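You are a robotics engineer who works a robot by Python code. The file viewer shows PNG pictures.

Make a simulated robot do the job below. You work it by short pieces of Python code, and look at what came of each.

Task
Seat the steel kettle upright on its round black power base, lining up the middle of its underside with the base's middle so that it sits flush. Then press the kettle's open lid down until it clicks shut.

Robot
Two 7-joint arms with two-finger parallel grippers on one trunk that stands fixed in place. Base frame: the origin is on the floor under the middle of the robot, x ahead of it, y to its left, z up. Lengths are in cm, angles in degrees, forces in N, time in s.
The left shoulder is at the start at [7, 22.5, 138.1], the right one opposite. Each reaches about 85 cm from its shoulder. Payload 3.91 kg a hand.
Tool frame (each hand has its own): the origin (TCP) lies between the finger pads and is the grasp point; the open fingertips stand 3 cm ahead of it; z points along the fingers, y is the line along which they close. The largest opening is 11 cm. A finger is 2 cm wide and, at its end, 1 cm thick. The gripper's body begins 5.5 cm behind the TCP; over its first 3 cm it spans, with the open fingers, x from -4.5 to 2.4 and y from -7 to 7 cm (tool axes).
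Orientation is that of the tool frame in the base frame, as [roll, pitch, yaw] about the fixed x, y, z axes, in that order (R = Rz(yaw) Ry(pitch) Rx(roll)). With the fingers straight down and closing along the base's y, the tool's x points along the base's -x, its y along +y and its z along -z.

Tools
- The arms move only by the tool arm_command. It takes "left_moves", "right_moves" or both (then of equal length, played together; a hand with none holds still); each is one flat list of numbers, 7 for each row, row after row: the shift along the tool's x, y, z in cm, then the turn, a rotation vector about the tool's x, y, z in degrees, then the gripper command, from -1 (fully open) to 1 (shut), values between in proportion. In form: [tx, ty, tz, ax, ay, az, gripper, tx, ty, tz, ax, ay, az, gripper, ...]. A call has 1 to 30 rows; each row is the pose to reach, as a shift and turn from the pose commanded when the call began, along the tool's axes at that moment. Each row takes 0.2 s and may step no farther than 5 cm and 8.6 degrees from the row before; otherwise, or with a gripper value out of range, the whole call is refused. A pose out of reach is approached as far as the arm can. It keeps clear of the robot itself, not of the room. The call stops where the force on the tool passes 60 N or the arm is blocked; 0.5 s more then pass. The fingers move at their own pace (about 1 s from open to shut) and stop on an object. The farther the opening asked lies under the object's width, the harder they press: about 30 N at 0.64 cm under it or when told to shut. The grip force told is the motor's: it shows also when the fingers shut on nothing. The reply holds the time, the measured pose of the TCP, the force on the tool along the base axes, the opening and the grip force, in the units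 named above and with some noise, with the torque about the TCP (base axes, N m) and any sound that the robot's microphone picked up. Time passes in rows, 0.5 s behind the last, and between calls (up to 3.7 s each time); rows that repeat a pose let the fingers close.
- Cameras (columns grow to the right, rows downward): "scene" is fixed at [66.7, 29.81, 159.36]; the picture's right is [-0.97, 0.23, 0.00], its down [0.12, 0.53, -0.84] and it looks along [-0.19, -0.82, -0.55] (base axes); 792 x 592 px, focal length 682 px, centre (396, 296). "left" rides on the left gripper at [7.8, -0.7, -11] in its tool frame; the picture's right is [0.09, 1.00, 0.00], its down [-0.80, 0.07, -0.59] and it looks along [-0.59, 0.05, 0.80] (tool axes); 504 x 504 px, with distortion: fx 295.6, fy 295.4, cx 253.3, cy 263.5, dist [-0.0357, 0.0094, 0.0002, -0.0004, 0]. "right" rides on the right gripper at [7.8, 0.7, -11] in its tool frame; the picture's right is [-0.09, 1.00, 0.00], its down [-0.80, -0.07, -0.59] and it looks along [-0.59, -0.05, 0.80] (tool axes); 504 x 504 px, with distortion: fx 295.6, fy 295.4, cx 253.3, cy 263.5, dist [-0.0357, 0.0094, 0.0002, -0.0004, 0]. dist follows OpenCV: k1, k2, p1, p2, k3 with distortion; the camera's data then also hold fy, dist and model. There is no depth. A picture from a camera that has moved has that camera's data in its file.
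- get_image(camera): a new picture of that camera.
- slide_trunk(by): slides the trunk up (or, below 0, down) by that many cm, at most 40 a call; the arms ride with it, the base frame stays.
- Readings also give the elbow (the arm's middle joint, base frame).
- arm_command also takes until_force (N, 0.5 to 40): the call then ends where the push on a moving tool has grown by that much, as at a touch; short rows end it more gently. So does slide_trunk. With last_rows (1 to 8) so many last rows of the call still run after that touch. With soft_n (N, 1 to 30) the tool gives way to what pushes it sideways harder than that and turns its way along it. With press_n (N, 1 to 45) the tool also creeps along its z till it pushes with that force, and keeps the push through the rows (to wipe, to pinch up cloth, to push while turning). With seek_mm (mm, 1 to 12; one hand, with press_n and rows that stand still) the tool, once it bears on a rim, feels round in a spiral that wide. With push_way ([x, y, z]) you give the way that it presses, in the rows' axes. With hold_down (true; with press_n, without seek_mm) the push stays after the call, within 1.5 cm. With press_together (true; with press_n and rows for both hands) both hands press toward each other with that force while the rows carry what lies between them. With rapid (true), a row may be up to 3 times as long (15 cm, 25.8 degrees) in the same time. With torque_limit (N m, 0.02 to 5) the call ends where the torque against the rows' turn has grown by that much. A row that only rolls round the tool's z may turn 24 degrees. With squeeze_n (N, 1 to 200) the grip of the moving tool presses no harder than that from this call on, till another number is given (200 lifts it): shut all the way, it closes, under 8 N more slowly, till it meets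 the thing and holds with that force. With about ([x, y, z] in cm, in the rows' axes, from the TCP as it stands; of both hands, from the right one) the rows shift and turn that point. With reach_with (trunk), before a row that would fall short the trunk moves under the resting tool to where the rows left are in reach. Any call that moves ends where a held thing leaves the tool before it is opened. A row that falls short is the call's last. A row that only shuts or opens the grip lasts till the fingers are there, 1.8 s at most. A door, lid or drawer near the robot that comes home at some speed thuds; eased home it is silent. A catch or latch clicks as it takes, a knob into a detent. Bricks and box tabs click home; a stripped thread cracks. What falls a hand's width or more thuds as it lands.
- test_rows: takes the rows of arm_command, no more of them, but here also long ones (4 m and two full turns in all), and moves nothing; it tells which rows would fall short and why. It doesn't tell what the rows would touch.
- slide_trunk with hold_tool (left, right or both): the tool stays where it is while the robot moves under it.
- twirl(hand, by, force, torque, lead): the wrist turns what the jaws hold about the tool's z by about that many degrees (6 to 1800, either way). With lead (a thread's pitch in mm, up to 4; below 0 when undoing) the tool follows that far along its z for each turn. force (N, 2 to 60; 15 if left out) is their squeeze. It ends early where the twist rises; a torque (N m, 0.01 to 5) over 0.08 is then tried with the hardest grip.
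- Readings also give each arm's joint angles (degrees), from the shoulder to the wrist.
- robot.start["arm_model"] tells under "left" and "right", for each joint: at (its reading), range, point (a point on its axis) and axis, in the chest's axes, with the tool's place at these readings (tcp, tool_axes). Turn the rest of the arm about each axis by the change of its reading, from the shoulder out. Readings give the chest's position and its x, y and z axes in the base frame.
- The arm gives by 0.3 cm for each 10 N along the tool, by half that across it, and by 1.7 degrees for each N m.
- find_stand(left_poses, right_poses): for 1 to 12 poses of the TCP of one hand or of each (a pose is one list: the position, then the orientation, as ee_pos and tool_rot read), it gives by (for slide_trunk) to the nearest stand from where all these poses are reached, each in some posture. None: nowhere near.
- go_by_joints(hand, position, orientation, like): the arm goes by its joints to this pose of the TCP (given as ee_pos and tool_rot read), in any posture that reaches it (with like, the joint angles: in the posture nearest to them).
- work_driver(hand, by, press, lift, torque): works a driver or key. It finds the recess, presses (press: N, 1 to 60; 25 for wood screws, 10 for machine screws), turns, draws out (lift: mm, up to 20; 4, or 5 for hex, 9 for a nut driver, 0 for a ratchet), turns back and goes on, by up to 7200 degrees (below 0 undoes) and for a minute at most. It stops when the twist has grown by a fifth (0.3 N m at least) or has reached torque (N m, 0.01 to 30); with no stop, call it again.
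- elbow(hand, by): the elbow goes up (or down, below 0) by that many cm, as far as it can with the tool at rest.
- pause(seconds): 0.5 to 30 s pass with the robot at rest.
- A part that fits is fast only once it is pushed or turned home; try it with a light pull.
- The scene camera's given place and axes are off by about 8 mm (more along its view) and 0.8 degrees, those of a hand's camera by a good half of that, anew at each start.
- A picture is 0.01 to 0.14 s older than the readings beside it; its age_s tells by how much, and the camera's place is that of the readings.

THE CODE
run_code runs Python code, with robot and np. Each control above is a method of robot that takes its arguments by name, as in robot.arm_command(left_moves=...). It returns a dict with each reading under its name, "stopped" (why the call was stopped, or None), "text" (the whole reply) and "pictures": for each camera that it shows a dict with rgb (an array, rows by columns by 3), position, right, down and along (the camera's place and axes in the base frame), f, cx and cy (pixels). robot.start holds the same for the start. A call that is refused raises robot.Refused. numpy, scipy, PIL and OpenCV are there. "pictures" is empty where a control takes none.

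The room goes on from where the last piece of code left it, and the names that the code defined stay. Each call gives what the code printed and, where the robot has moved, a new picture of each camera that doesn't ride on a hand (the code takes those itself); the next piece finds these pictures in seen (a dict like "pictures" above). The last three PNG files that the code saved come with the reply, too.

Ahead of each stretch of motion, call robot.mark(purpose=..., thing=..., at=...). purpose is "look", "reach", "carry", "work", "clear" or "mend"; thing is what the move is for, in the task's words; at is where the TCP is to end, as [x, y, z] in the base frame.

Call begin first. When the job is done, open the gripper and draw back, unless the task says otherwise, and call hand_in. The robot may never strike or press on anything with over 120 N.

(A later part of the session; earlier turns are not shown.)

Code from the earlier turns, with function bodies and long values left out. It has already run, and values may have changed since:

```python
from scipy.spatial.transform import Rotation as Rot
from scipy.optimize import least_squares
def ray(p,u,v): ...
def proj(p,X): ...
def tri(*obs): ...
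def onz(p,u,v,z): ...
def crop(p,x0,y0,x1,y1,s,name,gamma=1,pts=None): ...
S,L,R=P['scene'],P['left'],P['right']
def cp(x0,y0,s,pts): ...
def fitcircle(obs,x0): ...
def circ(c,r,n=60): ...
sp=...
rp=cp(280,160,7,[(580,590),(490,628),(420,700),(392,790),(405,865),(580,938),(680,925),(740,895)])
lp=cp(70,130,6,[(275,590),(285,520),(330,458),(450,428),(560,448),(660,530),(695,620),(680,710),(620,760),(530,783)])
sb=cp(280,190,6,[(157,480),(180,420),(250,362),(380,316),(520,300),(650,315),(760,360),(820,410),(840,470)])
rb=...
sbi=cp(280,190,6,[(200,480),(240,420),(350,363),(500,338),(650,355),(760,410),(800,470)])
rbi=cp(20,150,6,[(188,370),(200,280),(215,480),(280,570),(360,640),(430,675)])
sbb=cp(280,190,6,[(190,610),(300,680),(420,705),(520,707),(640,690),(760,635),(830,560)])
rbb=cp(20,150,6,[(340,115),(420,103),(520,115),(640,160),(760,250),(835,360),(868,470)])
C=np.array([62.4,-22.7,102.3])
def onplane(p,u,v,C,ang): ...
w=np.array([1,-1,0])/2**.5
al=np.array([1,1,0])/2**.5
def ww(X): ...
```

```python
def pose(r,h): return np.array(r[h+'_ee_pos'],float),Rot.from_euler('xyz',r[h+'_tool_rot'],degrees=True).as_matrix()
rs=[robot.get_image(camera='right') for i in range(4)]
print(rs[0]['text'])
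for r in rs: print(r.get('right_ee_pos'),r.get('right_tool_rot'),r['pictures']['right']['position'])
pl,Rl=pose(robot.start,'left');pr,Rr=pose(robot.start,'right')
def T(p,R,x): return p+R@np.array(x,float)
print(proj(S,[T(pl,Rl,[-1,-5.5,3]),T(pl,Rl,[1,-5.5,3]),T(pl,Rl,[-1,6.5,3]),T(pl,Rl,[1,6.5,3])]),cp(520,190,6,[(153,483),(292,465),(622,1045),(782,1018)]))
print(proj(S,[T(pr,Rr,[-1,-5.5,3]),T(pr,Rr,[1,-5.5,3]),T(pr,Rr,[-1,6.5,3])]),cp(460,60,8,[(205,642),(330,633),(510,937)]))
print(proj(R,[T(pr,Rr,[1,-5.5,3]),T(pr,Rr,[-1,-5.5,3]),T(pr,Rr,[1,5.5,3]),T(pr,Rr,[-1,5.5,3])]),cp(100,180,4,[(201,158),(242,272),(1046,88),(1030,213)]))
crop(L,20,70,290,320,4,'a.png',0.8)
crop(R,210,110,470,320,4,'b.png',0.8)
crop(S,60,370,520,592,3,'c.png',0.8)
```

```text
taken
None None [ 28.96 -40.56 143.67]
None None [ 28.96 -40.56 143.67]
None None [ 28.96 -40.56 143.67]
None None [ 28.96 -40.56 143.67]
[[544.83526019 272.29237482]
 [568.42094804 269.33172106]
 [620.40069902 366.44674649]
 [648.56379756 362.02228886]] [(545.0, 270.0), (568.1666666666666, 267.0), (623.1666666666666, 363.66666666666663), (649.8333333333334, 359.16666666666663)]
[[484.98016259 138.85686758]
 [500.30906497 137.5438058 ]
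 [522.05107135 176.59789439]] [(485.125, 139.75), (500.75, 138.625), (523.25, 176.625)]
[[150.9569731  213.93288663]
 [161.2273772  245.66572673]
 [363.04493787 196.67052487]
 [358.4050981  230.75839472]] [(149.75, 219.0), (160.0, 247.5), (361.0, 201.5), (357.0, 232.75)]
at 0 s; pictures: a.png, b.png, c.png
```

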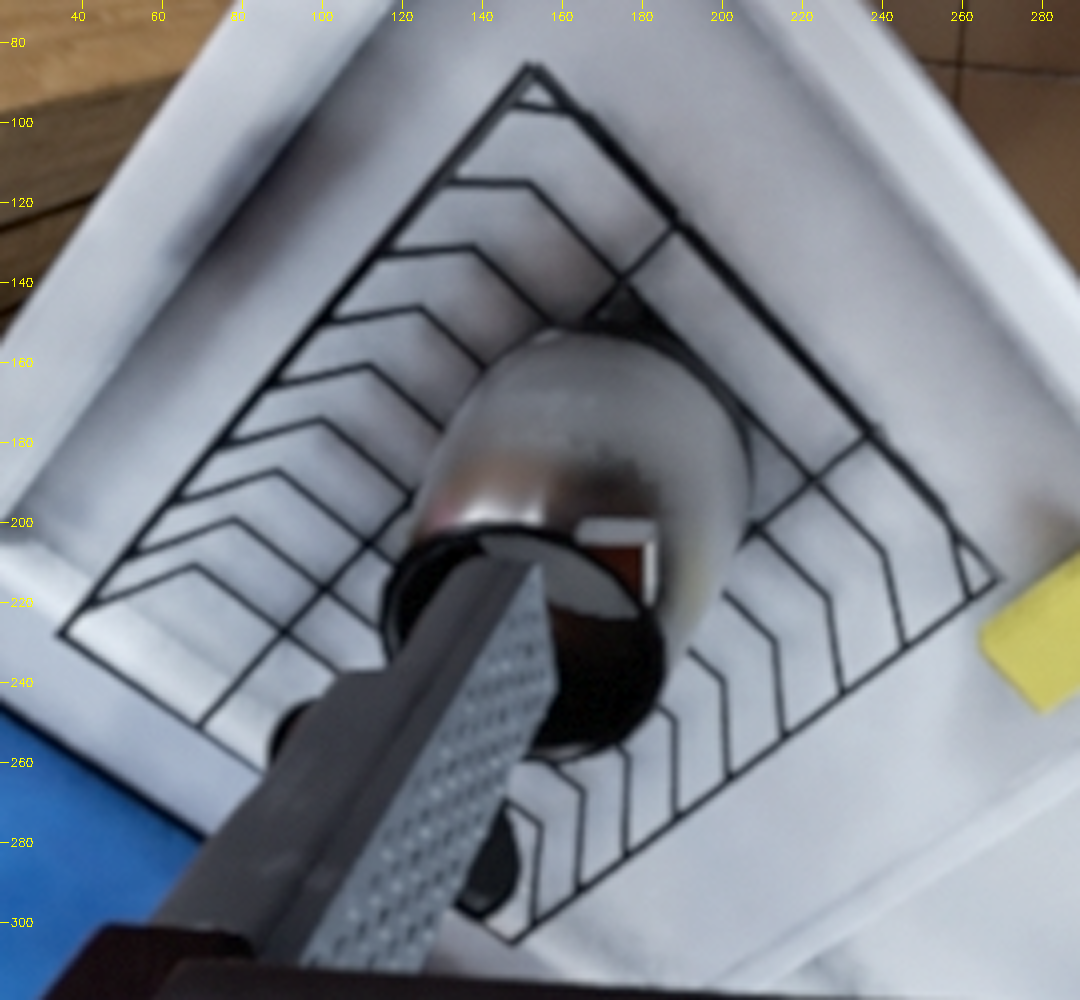

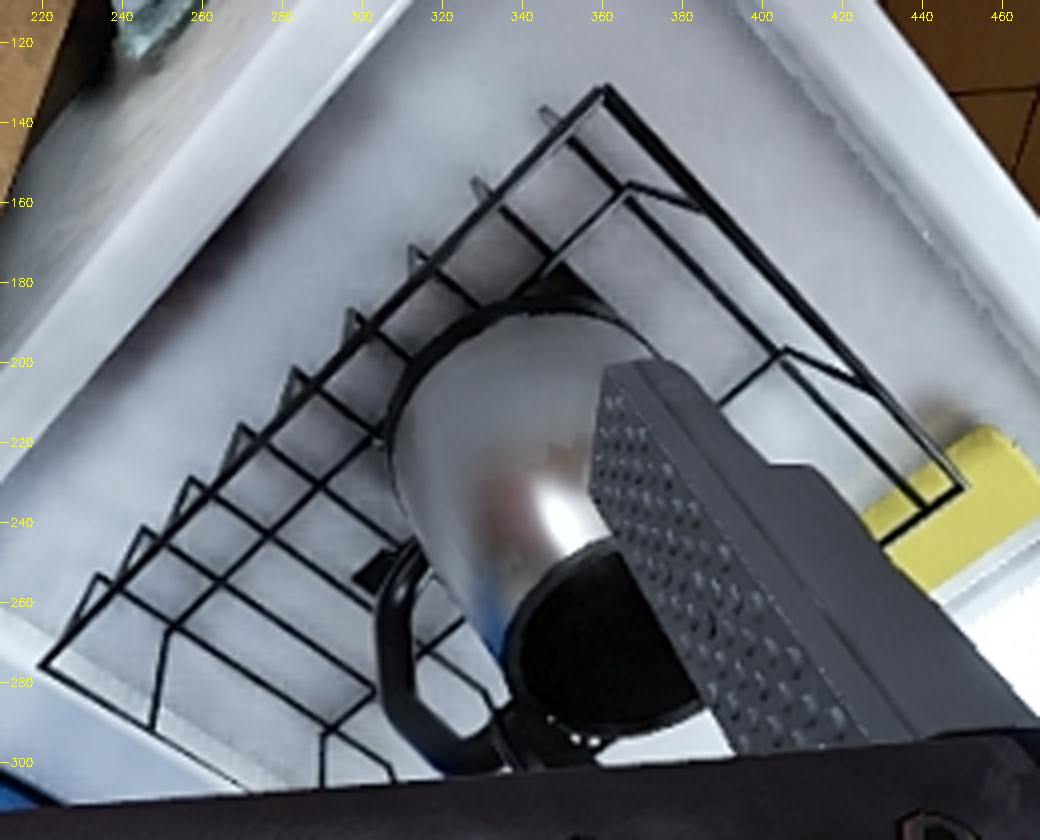

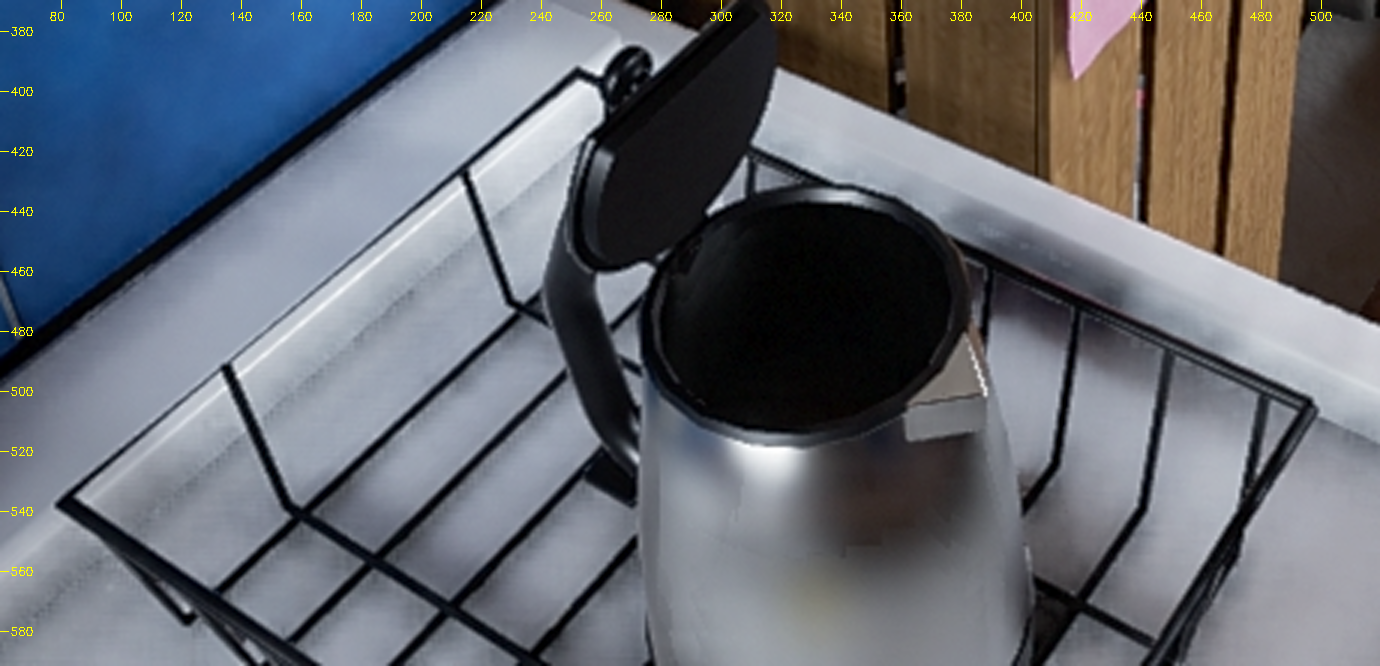

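```python
def corr(p,q):
    M=np.c_[p['right'],p['down'],p['along']]
    M2=M@Rot.from_rotvec(np.radians(q[3:6])).as_matrix()
    o=dict(p);o['position']=np.array(p['position'])+M@q[:3];o['right'],o['down'],o['along']=M2.T;return o
l_=lambda x,y:('L0',*cp(20,70,4,[(x,y)])[0]); r_=lambda x,y:('R0',*cp(210,110,4,[(x,y)])[0]); s_=lambda x,y:('S0',*cp(60,370,3,[(x,y)])[0])
V={'S0':(S,0),'L0':(L,1),'R0':(R,2)}
tracks=[[l_(533,67),r_(604,91),s_(1311,405)],[l_(62,634),r_(44,666),s_(578,73)],[l_(200,727),r_(152,729),s_(465,172)],
[l_(514,942),s_(63,502)],[l_(998,578),r_(962,488)],[l_(285,632),r_(174,626),s_(520,309)],[l_(812,480),r_(780,357)],[l_(626,279),r_(624,196),s_(1080,603)],
[l_(528,183),r_(476,182),s_(1143,510)],[l_(474,247),r_(414,248),s_(1056,465)],[r_(331,727),s_(301,515)],[l_(194,566),r_(99,576)],[l_(235,520),r_(144,528)],[l_(278,470),r_(192,479)],
[('S0',*cp(220,350,5,[(843,760)])[0]),('L0',*cp(70,130,6,[(668,457)])[0])]]
known=[('S0',T(pl,Rl,[-1,-5.5,2.9]),545,270,1.5),('S0',T(pl,Rl,[1,-5.5,2.9]),568.2,267,1.5),('S0',T(pl,Rl,[0,6.5,2.9]),636.5,361.4,2),
('S0',T(pr,Rr,[0,-5.5,2.9]),492.9,139.2,1),('S0',T(pr,Rr,[-1,6.5,2.9]),523,176.6,1.5),
('R0',T(pr,Rr,[0,-5.5,2.9]),155.1,233.9,3),('R0',T(pr,Rr,[0,5.5,2.9]),358.9,217.8,3)]
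circles=[([('S0',sp),('R0',rp),('L0',lp)],[62.3,-22.7,102.4,6]),([('S0',sb),('R0',rb)],[50.2,-67.4,101.4,9.2]),([('S0',sbb),('R0',rbb)],[50.2,-67.4,99.3,9.2]),([('S0',sbi),('R0',rbi)],[50.2,-67.4,100.7,8.2])]
def bundle(verbose=True):
    X0=[tri(*[(V[k][0],u,v) for k,u,v in t])[0] for t in tracks]
    x0=np.r_[np.zeros(18),np.ravel(X0),np.ravel([c[1] for c in circles])]
    sig=np.array([.5,.5,.9,.5,.5,.5]+[.3,.3,.4,.3,.3,.3]*2)
    def res(x):
        cams={k:corr(p,x[6*i:6*i+6]) for k,(p,i) in V.items()}
        out=list(x[:18]/sig)
        for j,t in enumerate(tracks):
            for k,u,v in t: out+=list((proj(cams[k],x[18+3*j:21+3*j])[0]-[u,v])/.6)
        for k,X,u,v,s in known: out+=list((proj(cams[k],X)[0]-[u,v])/s)
        o=18+3*len(tracks)
        for j,(obs,_) in enumerate(circles):
            q=x[o+4*j:o+4*j+4]
            for k,pts in obs:
                for u,v in pts:
                    X=onz(cams[k],u,v,q[2]);d=X[:2]-q[:2];n=np.linalg.norm(d)
                    Y=np.r_[q[:2]+d/n*q[3],q[2]];Y2=Y+.01*np.array([-d[1],d[0],0])/n
                    a,b=proj(cams[k],[Y,Y2]);t_=(b-a)/np.linalg.norm(b-a)
                    out.append(((u-a[0])*t_[1]-(v-a[1])*t_[0])/1.0)
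        return np.array(out)
    r=least_squares(res,x0,loss='soft_l1')
    o=18+3*len(tracks)
    if verbose: print(r.x[:18].reshape(3,6).round(2));print(r.x[18:o].reshape(-1,3).round(2));print(r.x[o:].reshape(-1,4).round(2));print('rms',np.std(r.fun),np.abs(r.fun).max())
    return r.x[:18].reshape(3,6),r.x[o:].reshape(-1,4)
Q,CC=bundle()
Sc,Lc,Rc=corr(S,Q[0]),corr(L,Q[1]),corr(R,Q[2])
def onw(p,u,v,W):
    o,d=ray(p,u,v);return o+d*(W-o@w)/(d@w)
for nm,u,v,z in [('cab back-left',259,277,CC[2,2]),('cloth back-right',375,203,CC[2,2]),('tile bottom',226,365,84.4)]:
    X=onz(Sc,u,v,z);print(nm,X.round(1),ww(X))
X=onw(Sc,124,198,99);print('bracket bottom on wall',X.round(1),ww(X))
for W in [75,80,85,90]:
    print(W,'side front bottom',ww(onw(Sc,231,160,W)),'shelf front',ww(onw(Sc,205,100,W)),ww(onw(Sc,0,168,W)))
```

```text
[[ 0.3   0.51  0.23  0.53 -0.29  0.16]
 [ 0.02 -0.32 -0.57 -0.05 -0.03  0.29]
 [ 0.02 -0.12 -0.17 -0.    0.23  0.39]]
[[ 41.72 -23.2   91.39]
 [ 70.13 -51.36  91.39]
 [ 75.75 -45.73  91.13]
 [ 91.34 -30.05  91.28]
 [ 63.08  -1.92  91.11]
 [ 74.26 -44.22  83.05]
 [ 58.78 -11.65  89.46]
 [ 51.68 -21.58  83.73]
 [ 47.76 -26.37  82.59]
 [ 50.94 -29.45  82.75]
 [ 84.05 -34.29  82.99]
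 [ 70.09 -48.57  82.89]
 [ 66.96 -45.41  82.74]
 [ 63.76 -42.21  82.73]
 [ 56.69 -17.18 102.81]]
[[ 62.12 -22.69 102.82   5.98]
 [ 50.11 -66.62 102.24   9.31]
 [ 50.05 -66.51 100.28   9.39]
 [ 50.09 -66.49 101.57   8.33]]
rms 3.0328902680629497 24.280149374645912
cab back-left [ 67.  -70.4 100.3] [ 97.1  -2.4 100.3]
cloth back-right [ 42.3 -94.4 100.3] [ 96.7 -36.8 100.3]
tile bottom [ 74.6 -68.6  84.4] [101.3   4.2  84.4]
bracket bottom on wall [ 82.6 -57.4 122. ] [ 99.   17.9 122. ]
75 side front bottom [ 75.   21.2 133.2] shelf front [ 75.   23.4 139.9] [ 75.   43.8 140.1]
80 side front bottom [ 80.   16.5 130.6] shelf front [ 80.   18.9 137.9] [ 80.   41.3 138.2]
85 side front bottom [ 85.   11.7 128. ] shelf front [ 85.   14.3 136. ] [ 85.   38.8 136.3]
90 side front bottom [ 90.    6.9 125.4] shelf front [ 90.    9.8 134.1] [ 90.   36.4 134.4]
at 0 s; pictures: none, as the robot has not moved
```

```python
tracks[7]=[l_(626,279),r_(556,260),s_(1080,603)]
tracks.pop(6)
Q,CC=bundle()
Sc,Lc,Rc=corr(S,Q[0]),corr(L,Q[1]),corr(R,Q[2])
for nm,u,v,z in [('cab back-left',259,277,CC[2,2]),('cloth back-right',375,203,CC[2,2]),('tile bottom',226,365,84.4)]:
    X=onz(Sc,u,v,z);print(nm,X.round(1),ww(X))
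C=CC[0,:3]
for ang in [-42,-44,-46,-48]:
    print(ang)
    print(' S handle',np.array([onplane(Sc,u,v,C,ang) for u,v in cp(220,350,5,[(165,490),(148,575),(180,700),(215,800),(255,860)])]).tolist())
    print(' R handle',np.array([onplane(Rc,u,v,C,ang) for u,v in cp(280,160,7,[(375,950),(320,980),(270,950),(208,880),(200,750),(210,680),(240,620)])]).tolist())
    print(' S lid top, knob',np.array([onplane(Sc,u,v,C,ang) for u,v in cp(220,350,5,[(310,215),(245,220),(335,500)])]).tolist())
# silhouette profile of body
def sil(p,u,v,C):
    o,d=ray(p,u,v);t=((C-o)[:2]@d[:2])/(d[:2]@d[:2]);X=o+t*d;return round(float(np.linalg.norm((X-C)[:2])),2),round(float(X[2]),2)
print([sil(Sc,u,v,C) for u,v in cp(220,350,5,[(270,720),(265,850),(265,1000),(275,1150),(822,630),(860,770),(895,920),(918,1040),(922,1110)])])
pts=np.vstack([circ([C[0],C[1],z],r) for z,r in [(C[2],6),(83.2,7.9)]])
crop(Rc,280,160,420,320,7,'b.png',0.6,proj(Rc,pts))
crop(Lc,70,130,230,320,6,'c.png',0.6,proj(Lc,pts))
crop(Sc,220,350,430,592,5,'a.png',0.45,proj(Sc,pts))
```

```text
[[ 0.3   0.55  0.34  0.56 -0.28  0.16]
 [ 0.02 -0.29 -0.51 -0.03 -0.02  0.24]
 [-0.04 -0.11 -0.27 -0.03  0.46  0.3 ]]
[[ 41.72 -23.12  91.56]
 [ 70.04 -51.13  91.63]
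 [ 75.64 -45.5   91.38]
 [ 91.19 -29.95  91.46]
 [ 62.76  -1.98  91.68]
 [ 74.15 -44.    83.35]
 [ 51.8  -21.86  83.5 ]
 [ 47.75 -26.26  82.82]
 [ 50.92 -29.34  82.98]
 [ 83.88 -34.05  83.34]
 [ 69.94 -48.3   83.27]
 [ 66.82 -45.17  83.1 ]
 [ 63.63 -41.99  83.07]
 [ 56.67 -17.15 102.91]]
[[ 62.08 -22.59 102.96   5.95]
 [ 50.1  -66.42 102.4    9.28]
 [ 50.05 -66.32 100.42   9.35]
 [ 50.08 -66.28 101.73   8.3 ]]
rms 0.5340383634267323 1.8757987933504816
cab back-left [ 66.9 -70.2 100.4] [ 97.   -2.3 100.4]
cloth back-right [ 42.3 -94.2 100.4] [ 96.5 -36.7 100.4]
tile bottom [ 74.5 -68.7  84.4] [101.3   4.1  84.4]
-42
 S handle [[10.63, 101.42], [11.64, 98.14], [11.27, 94.02], [10.65, 90.75], [9.62, 89.12]]
 R handle [[8.48, 102.23], [10.44, 101.74], [11.8, 99.32], [13.35, 94.74], [12.39, 89.0], [11.25, 86.24], [9.41, 84.76]]
 S lid top, knob [[5.21, 111.96], [7.03, 111.08], [5.52, 103.57]]
-44
 S handle [[11.03, 100.89], [12.08, 97.53], [11.7, 93.39], [11.05, 90.13], [9.97, 88.54]]
 R handle [[8.31, 102.57], [10.22, 102.16], [11.53, 99.83], [13.02, 95.36], [12.1, 89.65], [11.0, 86.86], [9.21, 85.29]]
 S lid top, knob [[5.38, 111.75], [7.27, 110.79], [5.7, 103.31]]
-46
 S handle [[11.47, 100.33], [12.58, 96.87], [12.18, 92.71], [11.49, 89.45], [10.36, 87.92]]
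 R handle [[8.16, 102.89], [10.01, 102.57], [11.28, 100.31], [12.73, 95.96], [11.84, 90.27], [10.77, 87.45], [9.04, 85.8]]
 S lid top, knob [[5.57, 111.53], [7.54, 110.48], [5.9, 103.03]]
-48
 S handle [[11.97, 99.71], [13.13, 96.15], [12.71, 91.97], [11.99, 88.72], [10.8, 87.25]]
 R handle [[8.02, 103.21], [9.83, 102.95], [11.06, 100.77], [12.46, 96.53], [11.6, 90.86], [10.57, 88.02], [8.88, 86.3]]
 S lid top, knob [[5.78, 111.29], [7.84, 110.14], [6.12, 102.73]]
[(6.07, 101.28), (6.59, 97.32), (7.09, 92.43), (7.41, 87.09), (6.02, 102.09), (6.81, 97.68), (7.59, 92.65), (8.12, 88.38), (8.22, 85.72)]
at 0 s; pictures: b.png, c.png, a.png
```

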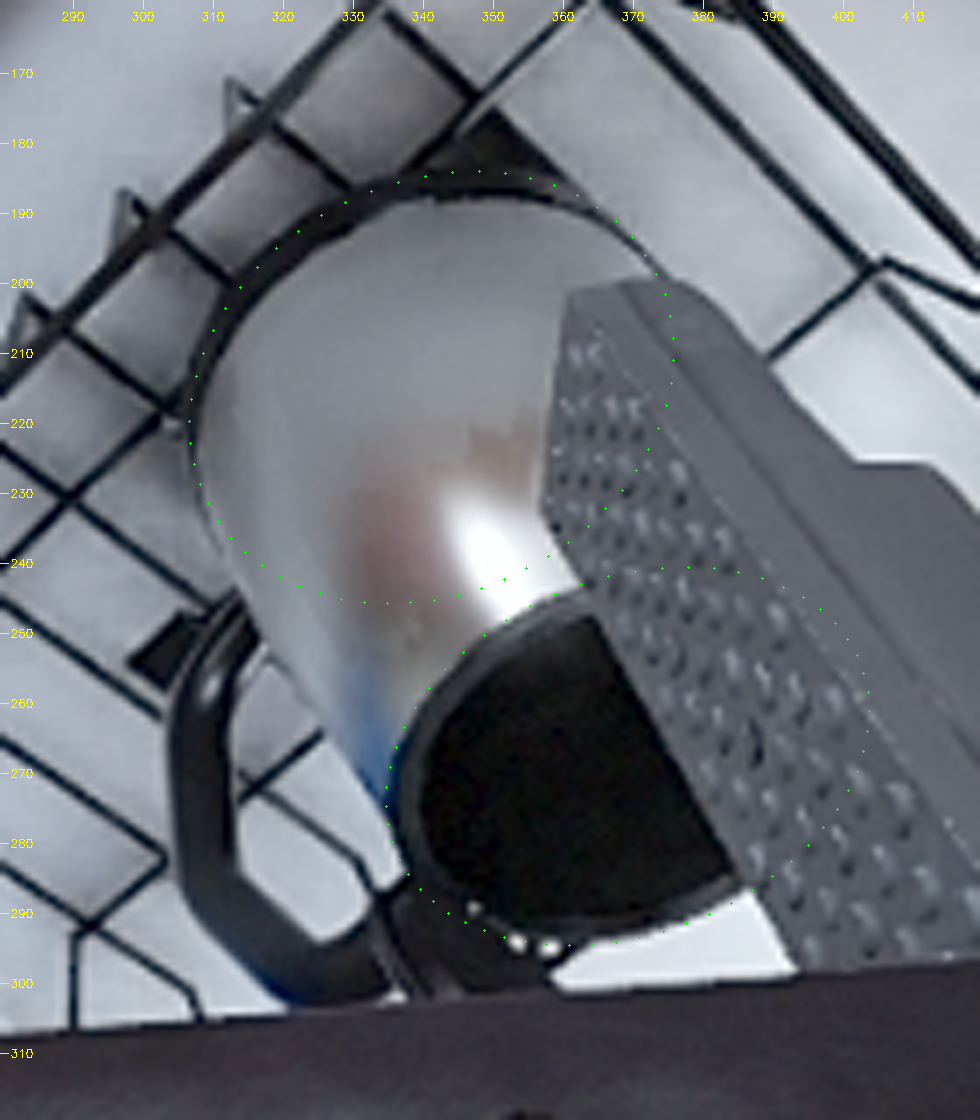

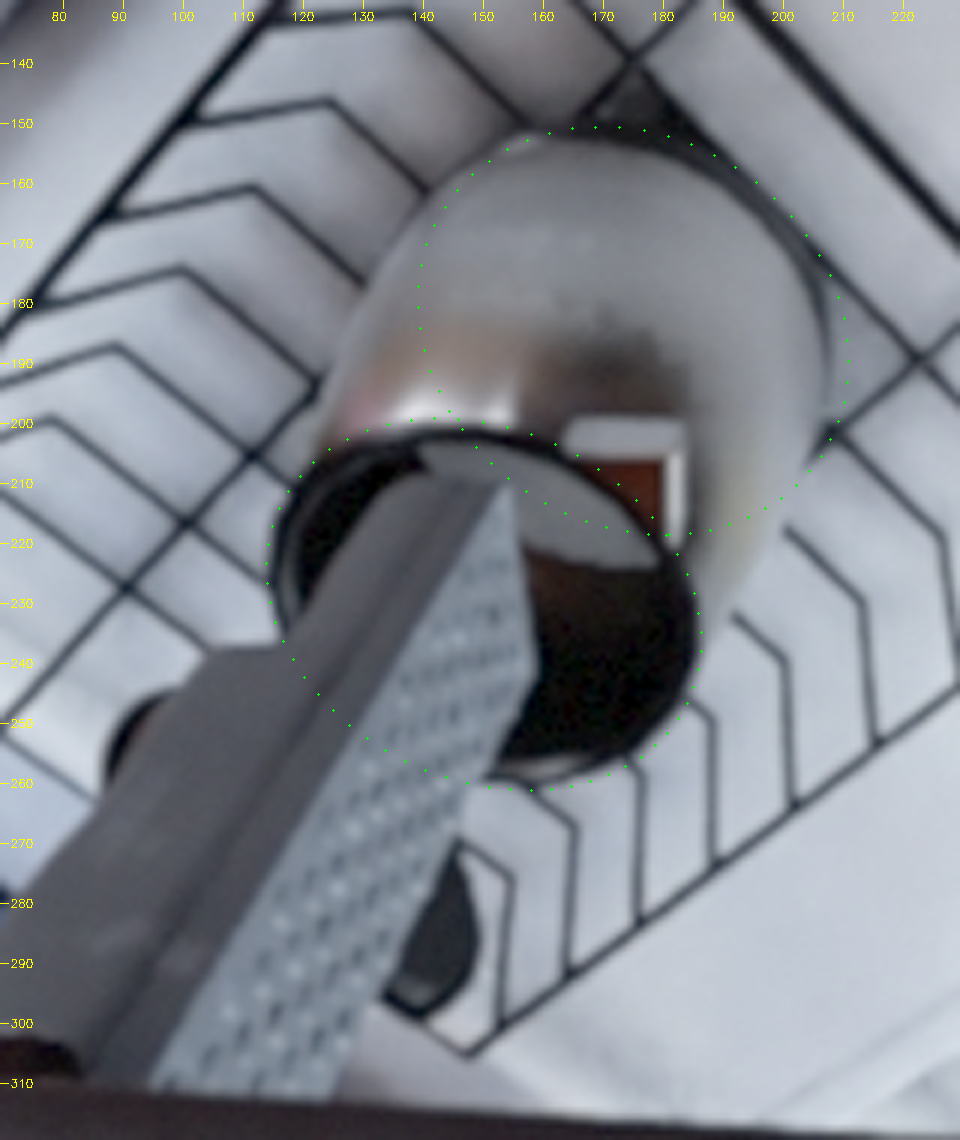

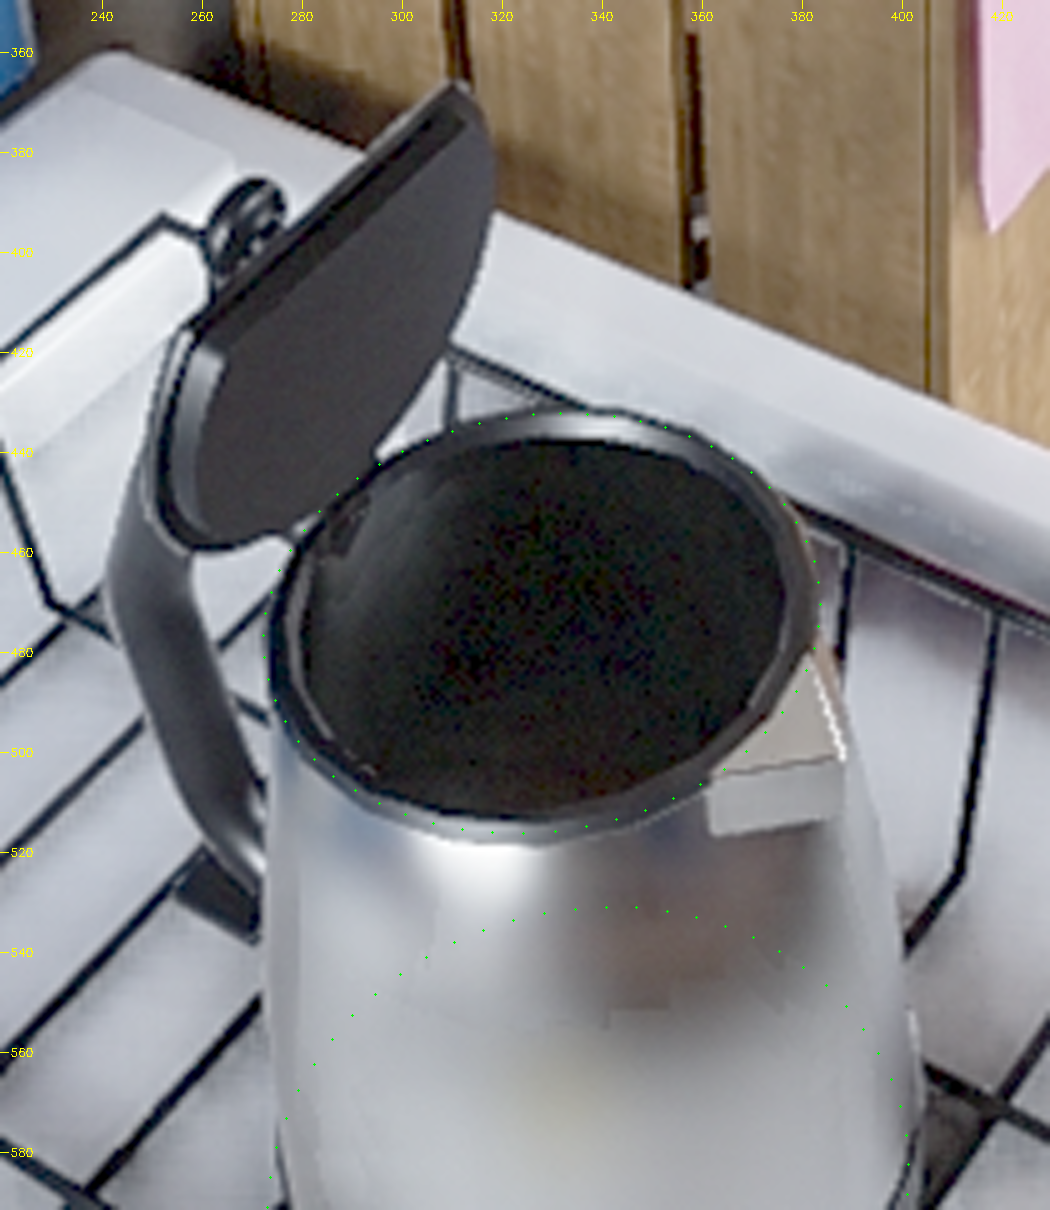

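```python
from scipy.spatial.transform import Slerp
def hv(a): return np.array([np.cos(np.radians(a)),np.sin(np.radians(a)),0.])
UP=np.array([0,0,1.])
def rimR(g,tilt=9):
    z=-UP*np.cos(np.radians(tilt))+hv(g)*np.sin(np.radians(tilt));x=hv(g+90);return np.c_[x,np.cross(z,x),z]
def eul(R): return Rot.from_matrix(R).as_euler('xyz',degrees=True)
def rows(p0,R0,poses):
    out=[]
    for p,R_,g in poses: out+=list(R0.T@(p-p0))+list(Rot.from_matrix(R0.T@R_).as_rotvec(degrees=True))+[g]
    return [float(x) for x in out]
def bez(pts,t):
    pts=[np.array(p,float) for p in pts]
    while len(pts)>1: pts=[a*(1-t)+b*t for a,b in zip(pts,pts[1:])]
    return pts[0]
def ease(n): 
    t=np.arange(1,n+1)/n;return .25*t+.75*(3*t*t-2*t**3)
def path(pts,Ra,Rb,ga,gb,n):
    sl=Slerp([0,1],Rot.from_matrix([Ra,Rb]))
    return [(bez(pts,s),sl(min(s,1)).as_matrix(),ga+(gb-ga)*min(1,s)) for s in ease(n)]
def gcmd(op): return 1-2*op/11
C=np.array([62.1,-22.65,103.0]);B=np.array([50.1,-66.4,101.7])
G=87
Rg=rimR(G);pg=C+hv(G)*5.95-UP*2.0
ppre=pg-Rg[:,2]*9
ap=path([pr,[52,-26,127],ppre-Rg[:,2]*8,ppre],Rr,Rg,-1,gcmd(5),15)
print(robot.test_rows(right_moves=rows(pr,Rr,ap+[(pg,Rg,0)]))['text'])
Rp=rimR(200);pp=B+hv(200)*5.95+UP*17.5
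seq=[(ppre,Rg,0),(pg,Rg,0),(pg+UP*12,Rg,0),(np.array([52,-36,123])+hv(130)*6,rimR(130),0),(np.array([46,-54,124])+hv(175)*6,rimR(175),0),(pp+UP*4,Rp,0),(pp,Rp,0),(pp-Rp[:,2]*8,Rp,0),(pp+UP*17,Rp,0)]
print(robot.test_rows(right_moves=rows(pr,Rr,seq))['text'])
for tl in [0,25]:
    z=-UP*np.cos(np.radians(tl))-hv(-45)*np.sin(np.radians(tl));y=hv(-135);Rh=np.c_[np.cross(y,z),y,z];ph=C+hv(-45)*12-UP*5
    print('handle',tl,robot.find_stand(right_poses=[list(map(float,np.r_[ph,eul(Rh)]))])['text'])
print(pg,ppre,pp)
```

```text
right hand would fall short: row 9, 10, 11, 12, 13, 14, 15, 16 (row 9: joint 1, 2 at its end (1 is at the shoulder); short by 1.0 cm and 0.0 degrees; another posture of the arm reaches the last pose; with reach_with the robot looks for a place from which the rows are in reach)
right hand would fall short: row 1, 2, 3, 4 (row 1: joint 1, 2 at its end (1 is at the shoulder); short by 7.5 cm and 2.0 degrees; another posture of the arm reaches the last pose; with reach_with the robot looks for a place from which the rows are in reach)
handle 0 by: None
handle 25 by: None
[ 62.41139894 -16.70815427 101.        ] [ 62.33771461 -18.11413496 109.88919507] [ 44.50882891 -68.43501985 119.2       ]
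at 0 s; pictures: scene
```

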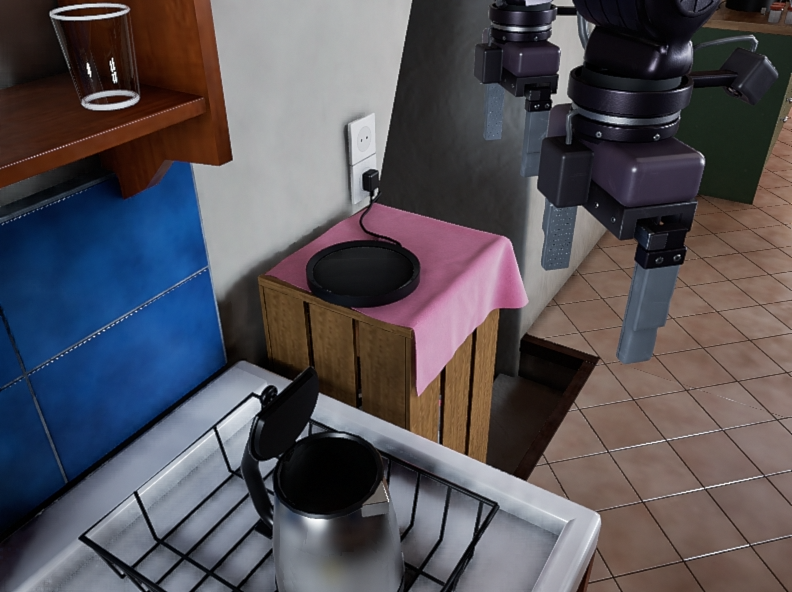

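```python
AM=robot.start['arm_model'];CH=np.array(robot.start['chest position']);CA=np.array(robot.start['chest axes']).T
def fk(h,q,dz=0,full=False):
    m=AM[h];Rm=np.eye(3);t=np.zeros(3);pts=[]
    for i in range(7):
        a=np.array(m['axis'][i]);a/=np.linalg.norm(a);p=np.array(m['point'][i])
        pts.append(Rm@p+t)
        Ri=Rot.from_rotvec(a*np.radians(q[i]-m['at'][i])).as_matrix()
        t=t+Rm@(p-Ri@p);Rm=Rm@Ri
    P_=CH+UP*dz+CA@(Rm@np.array(m['tcp'])+t);R_=CA@Rm@np.array(m['tool_axes']).T
    if full: return P_,R_,np.array([CH+UP*dz+CA@p for p in pts])
    return P_,R_
def ik(h,p,R_,q0,dz=0,reg=0.003,marg=2):
    rg=np.array(AM[h]['range']);q0=np.clip(q0,rg[:,0]+marg+.01,rg[:,1]-marg-.01)
    def f(q):
        a,b=fk(h,q,dz);return np.r_[a-p,Rot.from_matrix(b@R_.T).as_rotvec(degrees=True)*.5,reg*(q-q0)]
    r=least_squares(f,q0,bounds=(rg[:,0]+marg,rg[:,1]-marg),max_nfev=60);return r.x,np.linalg.norm(r.fun[:6])
q0=np.array(AM['right']['at']);print(fk('right',q0)[0],pr)
np.set_printoptions(suppress=True,linewidth=160,precision=2)
rng=np.random.default_rng(0);rg=np.array(AM['right']['range'])
for nm,p_,R_ in [('pre',ppre,Rg),('grasp',pg,Rg),('place',pp,Rp)]:
    sol=[]
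    for i in range(25):
        q,e=ik('right',p_,R_,q0 if i==0 else rng.uniform(rg[:,0],rg[:,1]))
        if e<.1: sol.append(q)
    sol.sort(key=lambda q:q[0]);print(nm)
    for q in sol: print('  ',q.round(0),fk('right',q,full=True)[2][3].round(0))
```

```text
[ 36.230296 -40.735274 132.860638] [ 36.56 -41.04 132.67]
pre
   [  42.   -3.   -4.   70.   26. -113.  -16.] [ 29. -21. 117.]
   [  42.   -3.   -4.   70.   26. -113.  -16.] [ 29. -21. 117.]
   [ 90.  24. -94.  51. -82.  10. 121.] [ 35. -33. 138.]
   [ 110.  -15.  145.   62.   60.   33. -133.] [ 35. -16. 147.]
   [ 110.  -15.  145.   62.   60.   33. -133.] [ 35. -16. 147.]
   [ 110.  -15.  145.   62.   60.   33. -133.] [ 35. -16. 147.]
   [ 110.   18. -140.   66.  -47.   40.  148.] [ 35. -30. 147.]
   [ 111.   18. -142.   66.  -45.   40.  150.] [ 35. -30. 147.]
grasp
   [ 72.  17. -69.  38. -82. -14. 108.] [ 35. -30. 130.]
   [ 72.  17. -69.  37. -82. -14. 108.] [ 35. -30. 130.]
   [ 72.  17. -69.  38. -82. -14. 108.] [ 35. -30. 130.]
   [ 72.  17. -69.  38. -82. -14. 108.] [ 35. -30. 130.]
   [ 72.  17. -69.  37. -82. -14. 108.] [ 35. -30. 130.]
   [ 76.  18. -83.  41. -78.  -2. 113.] [ 35. -30. 131.]
   [ 80.  19. -93.  43. -75.   6. 118.] [ 36. -30. 133.]
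   [  94.   17. -129.   55.  -52.   30.  140.] [ 36. -30. 139.]
   [  98.  -15.  145.   54.   54.   29. -132.] [ 36. -16. 141.]
   [ 100.   13. -145.   60.  -36.   37.  154.] [ 36. -28. 142.]
place
   [-64. 140. -50.  37.  63.  65.  74.] [ 27. -43. 146.]
   [-59. 137.  -9.  42. -56.  65. -25.] [ 27. -43. 148.]
   [-54. 144. -42.  54.  21.  68.  38.] [ 27. -41. 151.]
   [-52. 141. -25.  53. -25.  68.   2.] [ 26. -42. 151.]
   [-52. 141. -26.  53. -24.  68.   3.] [ 26. -42. 151.]
   [-51. 143. -33.  55.  -6.  68.  17.] [ 26. -41. 151.]
   [-51. 142. -28.  54. -17.  68.   8.] [ 26. -42. 151.]
   [-51. 142. -29.  55. -15.  68.  10.] [ 26. -42. 151.]
   [-51. 143. -31.  55. -11.  68.  13.] [ 26. -41. 151.]
   [  81.   44.  -24.    7.   80. -113.  128.] [ 29. -42. 136.]
   [  81.   44.  -24.    7.   80. -113.  128.] [ 29. -42. 136.]
   [  81.   44.  -24.    7.   80. -113.  128.] [ 29. -42. 136.]
   [  83.   43.  -21.    4.   80. -108.  128.] [ 30. -42. 137.]
   [121.  37. 131.  46.  48.  66.  60.] [ 28. -42. 149.]
   [123.  36. 134.  50.  37.  67.  51.] [ 27. -41. 150.]
   [124.  36. 135.  52.  31.  67.  46.] [ 27. -41. 150.]
   [126.  36. 139.  54.  19.  68.  36.] [ 27. -41. 151.]
   [127.  36. 141.  55.  13.  68.  32.] [ 27. -41. 151.]
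   [128.  37. 145.  55.   0.  68.  22.] [ 26. -41. 151.]
at 0 s; pictures: none, as the robot has not moved
```

```python
for seed in [[90,24,-94,51,-82,10,121],[100,22,-118,58,-65,26,134],[110,18,-140,66,-47,40,148]]:
    qa,e=ik('right',ppre,Rg,np.array(seed,float),reg=.01);print(qa,e)
    for s in np.linspace(0,1,9):
        a,b,pts=fk('right',q0+(qa-q0)*s,full=True);print('  ',a,ww(a),'z',b[:,2],'elbow',pts[3])
def carry(n=24,Gend=200):
    out=[]
    for s in ease(n):
        c=bez([C+UP*11,C+UP*24,[44,-40,126],[B[0]-6,B[1]+8,125],[B[0],B[1],125]],s);g=G+(Gend-G)*s
        out.append((c+hv(g)*5.95-UP*2,rimR(g),1))
    return out
q=np.array([94,17,-129,55,-52,30,140.])
for p_,R_,_ in [(pg,Rg,0)]+carry(12)+[(pp,Rp,0),(pp-Rp[:,2]*8,Rp,0),(pp+UP*16,Rp,0)]:
    q,e=ik('right',p_,R_,q,reg=.01);print(p_,q.round(0),round(e,2))
```

```text
[ 89.61  23.68 -93.9   51.48 -81.93   9.96 121.4 ] 0.0004061725156613424
   [ 36.23 -40.74 132.86] [ 54.4  -3.2 132.9] z [ 0. -0. -1.] elbow [  6.52 -43.93 159.03]
   [ 37.49 -45.52 130.17] [ 58.7  -5.7 130.2] z [ 0.13  0.19 -0.97] elbow [  4.58 -48.5  152.76]
   [ 39.44 -47.61 124.91] [ 61.6  -5.8 124.9] z [ 0.21  0.36 -0.91] elbow [  5.18 -51.38 145.79]
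   [ 42.61 -46.17 118.6 ] [ 62.8  -2.5 118.6] z [ 0.22  0.49 -0.85] elbow [  8.3  -52.41 139.29]
   [ 46.67 -41.46 112.9 ] [ 62.3   3.7 112.9] z [ 0.17  0.57 -0.8 ] elbow [ 13.47 -51.54 134.32]
   [ 50.85 -34.73 108.9 ] [ 60.5  11.4 108.9] z [ 0.08  0.6  -0.8 ] elbow [ 19.82 -48.86 131.61]
   [ 54.65 -27.71 106.94] [ 58.2  19.1 106.9] z [-0.01  0.54 -0.84] elbow [ 26.28 -44.6  131.46]
   [ 58.28 -21.94 107.13] [ 56.7  25.7 107.1] z [-0.05  0.39 -0.92] elbow [ 31.76 -39.05 133.7 ]
   [ 62.34 -18.11 109.89] [ 56.9  31.3 109.9] z [ 0.01  0.16 -0.99] elbow [ 35.39 -32.6  137.74]
[ 100.66   22.38 -118.67   58.9   -67.15   27.74  132.78] 0.0009169600132289097
   [ 36.23 -40.74 132.86] [ 54.4  -3.2 132.9] z [ 0. -0. -1.] elbow [  6.52 -43.93 159.03]
   [ 36.98 -44.89 129.22] [ 57.9  -5.6 129.2] z [ 0.12  0.24 -0.96] elbow [  4.27 -48.59 152.53]
   [ 38.91 -45.62 123.27] [ 59.8  -4.7 123.3] z [ 0.18  0.45 -0.88] elbow [  4.91 -51.48 145.34]
   [ 42.23 -42.46 116.84] [ 59.9  -0.2 116.8] z [ 0.18  0.6  -0.78] elbow [  8.41 -52.42 138.86]
   [ 46.19 -36.25 111.51] [ 58.3   7.  111.5] z [ 0.11  0.69 -0.72] elbow [ 14.09 -51.4  134.32]
   [ 49.86 -28.87 107.97] [ 55.7  14.8 108. ] z [ 0.    0.7  -0.71] elbow [ 20.83 -48.56 132.5 ]
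   [ 53.15 -22.52 106.18] [ 53.5  21.7 106.2] z [-0.09  0.61 -0.78] elbow [ 27.35 -44.17 133.57]
   [ 56.96 -18.84 106.4 ] [ 53.6  27.  106.4] z [-0.11  0.43 -0.9 ] elbow [ 32.43 -38.58 137.15]
   [ 62.34 -18.11 109.89] [ 56.9  31.3 109.9] z [ 0.01  0.16 -0.99] elbow [ 35.21 -32.18 142.38]
[ 110.29   18.13 -139.98   65.82  -47.04   39.62  148.23] 0.00016807075633925046
   [ 36.23 -40.74 132.86] [ 54.4  -3.2 132.9] z [ 0. -0. -1.] elbow [  6.52 -43.93 159.03]
   [ 36.92 -44.2  128.32] [ 57.4  -5.1 128.3] z [ 0.12  0.29 -0.95] elbow [  4.05 -48.77 152.16]
   [ 39.17 -43.49 121.81] [ 58.5  -3.1 121.8] z [ 0.18  0.53 -0.83] elbow [  4.91 -51.65 144.61]
   [ 42.76 -38.51 115.42] [ 57.5   3.  115.4] z [ 0.16  0.69 -0.7 ] elbow [  8.95 -52.4  138.08]
   [ 46.46 -30.7  110.55] [ 54.6  11.2 110.5] z [ 0.07  0.78 -0.62] elbow [ 15.26 -51.05 134.  ]
   [ 49.33 -22.64 107.32] [ 50.9  18.9 107.3] z [-0.06  0.78 -0.63] elbow [ 22.41 -47.8  133.13]
   [ 51.84 -17.08 105.4 ] [ 48.7  24.6 105.4] z [-0.16  0.67 -0.73] elbow [ 28.83 -43.02 135.49]
   [ 55.76 -15.68 105.45] [ 50.5  28.3 105.4] z [-0.15  0.45 -0.88] elbow [ 33.23 -37.11 140.39]
   [ 62.34 -18.11 109.89] [ 56.9  31.3 109.9] z [ 0.01  0.16 -0.99] elbow [ 34.76 -30.49 146.66]
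[ 62.41 -16.71 101.  ] [  94.   17. -129.   55.  -52.   30.  140.] 0.0
[ 61.86 -16.83 113.75] [ 110.   20. -128.   64.  -62.   36.  136.] 0.01
[ 60.38 -17.68 116.31] [ 114.   22. -129.   68.  -64.   38.  130.] 0.0
[ 57.62 -19.96 118.94] [ 120.   27. -131.   76.  -66.   40.  121.] 0.0
[ 53.71 -24.08 121.09] [ 128.   34. -135.   86.  -68.   41.  108.] 0.01
[ 49.31 -30.02 122.49] [ 138.   42. -143.   93.  -72.   41.   89.] 0.01
[ 45.28 -37.29 123.19] [ 143.   53. -145.   95.  -82.   36.   65.] 0.88
[ 42.41 -45.09 123.38] [ 140.   60. -145.   90.  -82.   28.   43.] 6.33
[ 41.1  -52.53 123.3 ] [ 135.   64. -145.   77.  -82.   23.   17.] 8.96
[ 41.22 -58.87 123.16] [ 131.   64. -145.   63.  -82.   21.   -8.] 8.9
[ 42.27 -63.67 123.05] [ 126.   62. -145.   51.  -82.   22.  -26.] 7.66
[ 43.57 -66.82 123.01] [ 123.   59. -145.   42.  -82.   24.  -39.] 6.56
[ 44.51 -68.44 123.  ] [ 120.   57. -145.   37.  -82.   25.  -45.] 6.05
[ 44.51 -68.44 119.2 ] [ 116.   56. -145.   35.  -82.   28.  -46.] 3.85
[ 45.68 -68.01 127.1 ] [ 124.   56. -145.   37.  -82.   24.  -45.] 8.23
[ 44.51 -68.44 135.2 ] [ 131.   56. -145.   36.  -82.   20.  -48.] 12.96
at 0 s; pictures: none, as the robot has not moved
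```

```python
def rimR2(g,beta,tilt=9): return rimR(g,tilt)@Rot.from_rotvec([0,-np.radians(beta),0]).as_matrix()
print(rimR2(87,20)[:,2])
for dz in [0,6]:
  for beta in [0,10,15,20,25]:
    line=[]
    for Ge in [-10,10,30,50,70,90,120,160,200]:
        p_=B+hv(Ge)*5.95+UP*(17.5+2.5)
        q,e=ik('right',p_,rimR2(Ge,beta),np.array([115,50,-135,40,-70,30,np.clip(165-Ge,-170,165)],float),dz=dz,reg=.005,marg=1)
        line.append(f'{Ge}:{e:.1f}({q[6]:.0f})')
    print(dz,beta,' '.join(line))
```

```text
[ 0.35  0.13 -0.93]
0 0 -10:2.6(168) 10:2.2(148) 30:1.9(127) 50:1.6(106) 70:1.8(89) 90:2.6(72) 120:4.4(44) 160:5.8(-0) 200:4.7(-46)
0 10 -10:1.1(170) 10:0.0(155) 30:0.0(136) 50:0.0(116) 70:0.0(95) 90:0.0(72) 120:2.2(41) 160:6.3(-2) 200:8.0(-46)
0 15 -10:0.4(171) 10:0.0(158) 30:0.0(141) 50:0.0(121) 70:0.0(99) 90:0.0(75) 120:1.1(39) 160:6.6(-3) 200:9.7(-46)
0 20 -10:0.0(171) 10:0.0(163) 30:0.0(145) 50:0.0(124) 70:0.0(102) 90:0.0(78) 120:0.1(38) 160:7.0(-3) 200:11.3(-45)
0 25 -10:0.0(171) 10:0.0(166) 30:0.0(147) 50:0.0(126) 70:0.0(103) 90:0.0(79) 120:0.0(37) 160:7.3(-4) 200:13.0(-44)
6 0 -10:1.8(171) 10:1.3(154) 30:0.9(133) 50:0.6(110) 70:0.4(87) 90:0.4(66) 120:1.2(39) 160:2.2(-2) 200:1.6(-48)
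6 10 -10:0.6(171) 10:0.0(159) 30:0.0(140) 50:0.0(121) 70:0.0(99) 90:0.0(76) 120:0.0(37) 160:3.1(-5) 200:5.2(-48)
6 15 -10:0.1(171) 10:0.0(163) 30:0.0(144) 50:0.0(124) 70:0.0(103) 90:0.0(79) 120:0.0(38) 160:3.6(-7) 200:6.9(-48)
6 20 -10:0.0(171) 10:0.0(166) 30:0.0(148) 50:0.0(127) 70:0.0(104) 90:0.0(80) 120:0.0(40) 160:4.1(-8) 200:8.7(-48)
6 25 -10:0.0(171) 10:0.0(170) 30:0.0(150) 50:0.0(128) 70:0.0(105) 90:0.0(81) 120:0.0(41) 160:4.7(-9) 200:10.4(-47)
at 0 s; pictures: none, as the robot has not moved
```

```python
BETA=13
Rg=rimR2(G,BETA);ppre=pg-Rg[:,2]*16
qa,e=ik('right',ppre,Rg,np.array([90,30,-94,60,-76,10,121.]),reg=.01,marg=6);print(qa,e)
for s in np.linspace(0,1,9):
    a,b,pts=fk('right',q0+(qa-q0)*s,full=True);print('  ',a,ww(a),'z',b[:,2],'elbow',pts[3])
def carry(n=24,Gend=15):
    out=[]
    for s in ease(n):
        c=bez([C+UP*4,C+UP*22,[56,-33,126],[B[0]-2,B[1]+12,126],[B[0],B[1],124.5]],s);g=G+(Gend-G)*s*s*(3-2*s)
        out.append((c+hv(g)*5.95-UP*2,rimR2(g,BETA),1))
    return out
q=qa
for p_,R_,_ in [(pg,Rg,0)]+carry(12):
    q,e=ik('right',p_,R_,q,reg=.01);print(p_,ww(p_),q.round(0),round(e,2))
```

```text
[ 95.    41.99 -90.25  85.77 -78.    -0.02 138.18] 0.016623368093184966
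   [ 36.23 -40.74 132.86] [ 54.4  -3.2 132.9] z [ 0. -0. -1.] elbow [  6.52 -43.93 159.03]
   [ 36.67 -44.55 130.31] [ 57.4  -5.6 130.3] z [ 0.12  0.13 -0.98] elbow [  4.09 -47.88 153.72]
   [ 38.09 -45.84 126.17] [ 59.3  -5.5 126.2] z [ 0.19  0.25 -0.95] elbow [  3.88 -50.66 147.78]
   [ 40.82 -44.34 121.63] [ 60.2  -2.5 121.6] z [ 0.22  0.36 -0.91] elbow [  5.94 -52.16 142.13]
   [ 44.53 -40.37 117.79] [ 60.    2.9 117.8] z [ 0.22  0.43 -0.88] elbow [  9.95 -52.32 137.65]
   [ 48.53 -34.75 115.31] [ 58.9   9.7 115.3] z [ 0.19  0.45 -0.87] elbow [ 15.28 -51.17 135.04]
   [ 52.25 -28.59 114.32] [ 57.2  16.7 114.3] z [ 0.16  0.41 -0.9 ] elbow [ 21.09 -48.79 134.63]
   [ 55.55 -23.04 114.68] [ 55.6  23.  114.7] z [ 0.16  0.31 -0.94] elbow [ 26.49 -45.33 136.44]
   [ 58.7  -18.96 116.4 ] [ 54.9  28.1 116.4] z [ 0.23  0.14 -0.96] elbow [ 30.67 -40.97 140.12]
[ 62.41 -16.71 101.  ] [ 55.9  32.3 101. ] [ 81.  31. -98.  68. -60.  -4. 130.] 0.01
[ 62.39 -16.79 107.44] [ 56.   32.2 107.4] [ 87.  33. -95.  72. -67.  -3. 133.] 0.0
[ 62.28 -17.31 111.09] [ 56.3  31.8 111.1] [ 90.  34. -94.  74. -71.  -2. 136.] 0.0
[ 61.97 -18.77 115.  ] [ 57.1  30.5 115. ] [ 94.  37. -92.  76. -76.  -1. 140.] 0.0
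[ 61.39 -21.67 118.4 ] [ 58.7  28.1 118.4] [ 97.  40. -90.  78. -81.  -1. 146.] 0.0
[ 60.49 -26.3  120.91] [ 61.4  24.2 120.9] [104.  45. -95.  81. -82.   1. 154.] 0.01
[ 59.31 -32.58 122.47] [ 65.   18.9 122.5] [ 111.   51. -103.   82.  -82.    4.  161.] 0.01
[ 57.97 -39.95 123.22] [ 69.2  12.7 123.2] [ 118.   56. -112.   80.  -82.    5.  165.] 0.01
[ 56.73 -47.5  123.42] [ 73.7   6.5 123.4] [ 122.   59. -118.   74.  -82.    5.  165.] 0.0
[ 55.87 -54.26 123.28] [ 77.9   1.1 123.3] [ 121.   60. -120.   64.  -82.    5.  161.] 0.01
[ 55.53 -59.54 123.  ] [ 81.4  -2.8 123. ] [ 120.   59. -122.   52.  -80.    8.  156.] 0.01
[ 55.63 -63.06 122.7 ] [ 83.9  -5.3 122.7] [ 117.   55. -125.   40.  -79.   13.  150.] 0.02
[ 55.85 -64.86 122.5 ] [ 85.4  -6.4 122.5] [ 113.   51. -127.   30.  -77.   19.  146.] 0.02
at 0 s; pictures: none, as the robot has not moved
```

```python
robot.mark(purpose='reach',thing='steel kettle',at=[float(x) for x in pg])
r=robot.go_by_joints(hand='right',position=[float(x) for x in ppre],orientation=[float(x) for x in eul(Rg)],like=[float(x) for x in qa])
print(r['text'])
r1=r
R1=robot.get_image(camera='right')['pictures']['right'];S1=robot.get_image(camera='scene')['pictures']['scene'];L1=robot.get_image(camera='left')['pictures']['left']
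pts=np.vstack([circ(C,5.95),circ([C[0],C[1],83.5],7.85)])
crop(R1,0,0,504,400,3,'a.png',0.6,proj(corr(R1,Q[2]),pts))
```

```text
t: 4.5
left_ee_pos: [43.86, -6.76, 134.65]
left_tool_rot: [179.9, -0.1, 179.9]
left_force: [-0.2, -0.4, 0.0]
left_moment: [0.01, 0.01, 0.0]
left_opening: 10.99
left_finger_force: 0.1
left_joint angles: [136.3, -3.1, -105.4, 78.0, -84.2, 48.6, 167.2]
left_elbow: [27.98, 18.91, 159.29]
right_ee_pos: [58.82, -18.98, 116.42]
right_tool_rot: [170.6, 12.9, 175.0]
right_force: [-0.2, -0.8, 0.4]
right_moment: [-0.02, 0.0, 0.02]
right_opening: 10.99
right_finger_force: 0.1
right_joint angles: [93.1, 42.2, -86.8, 86.7, -79.8, -1.8, 138.4]
right_elbow: [30.5, -40.98, 139.47]
trunk travel left (down, up): [-87.6, 6.4]
chest position: [0.64, -0.24, 137.98]
chest axes: [[1.0, 0.0, -0.0044], [0.0, 1.0, 0.0015], [0.0044, -0.0015, 1.0]]
at 5 s; pictures: scene, a.png
```

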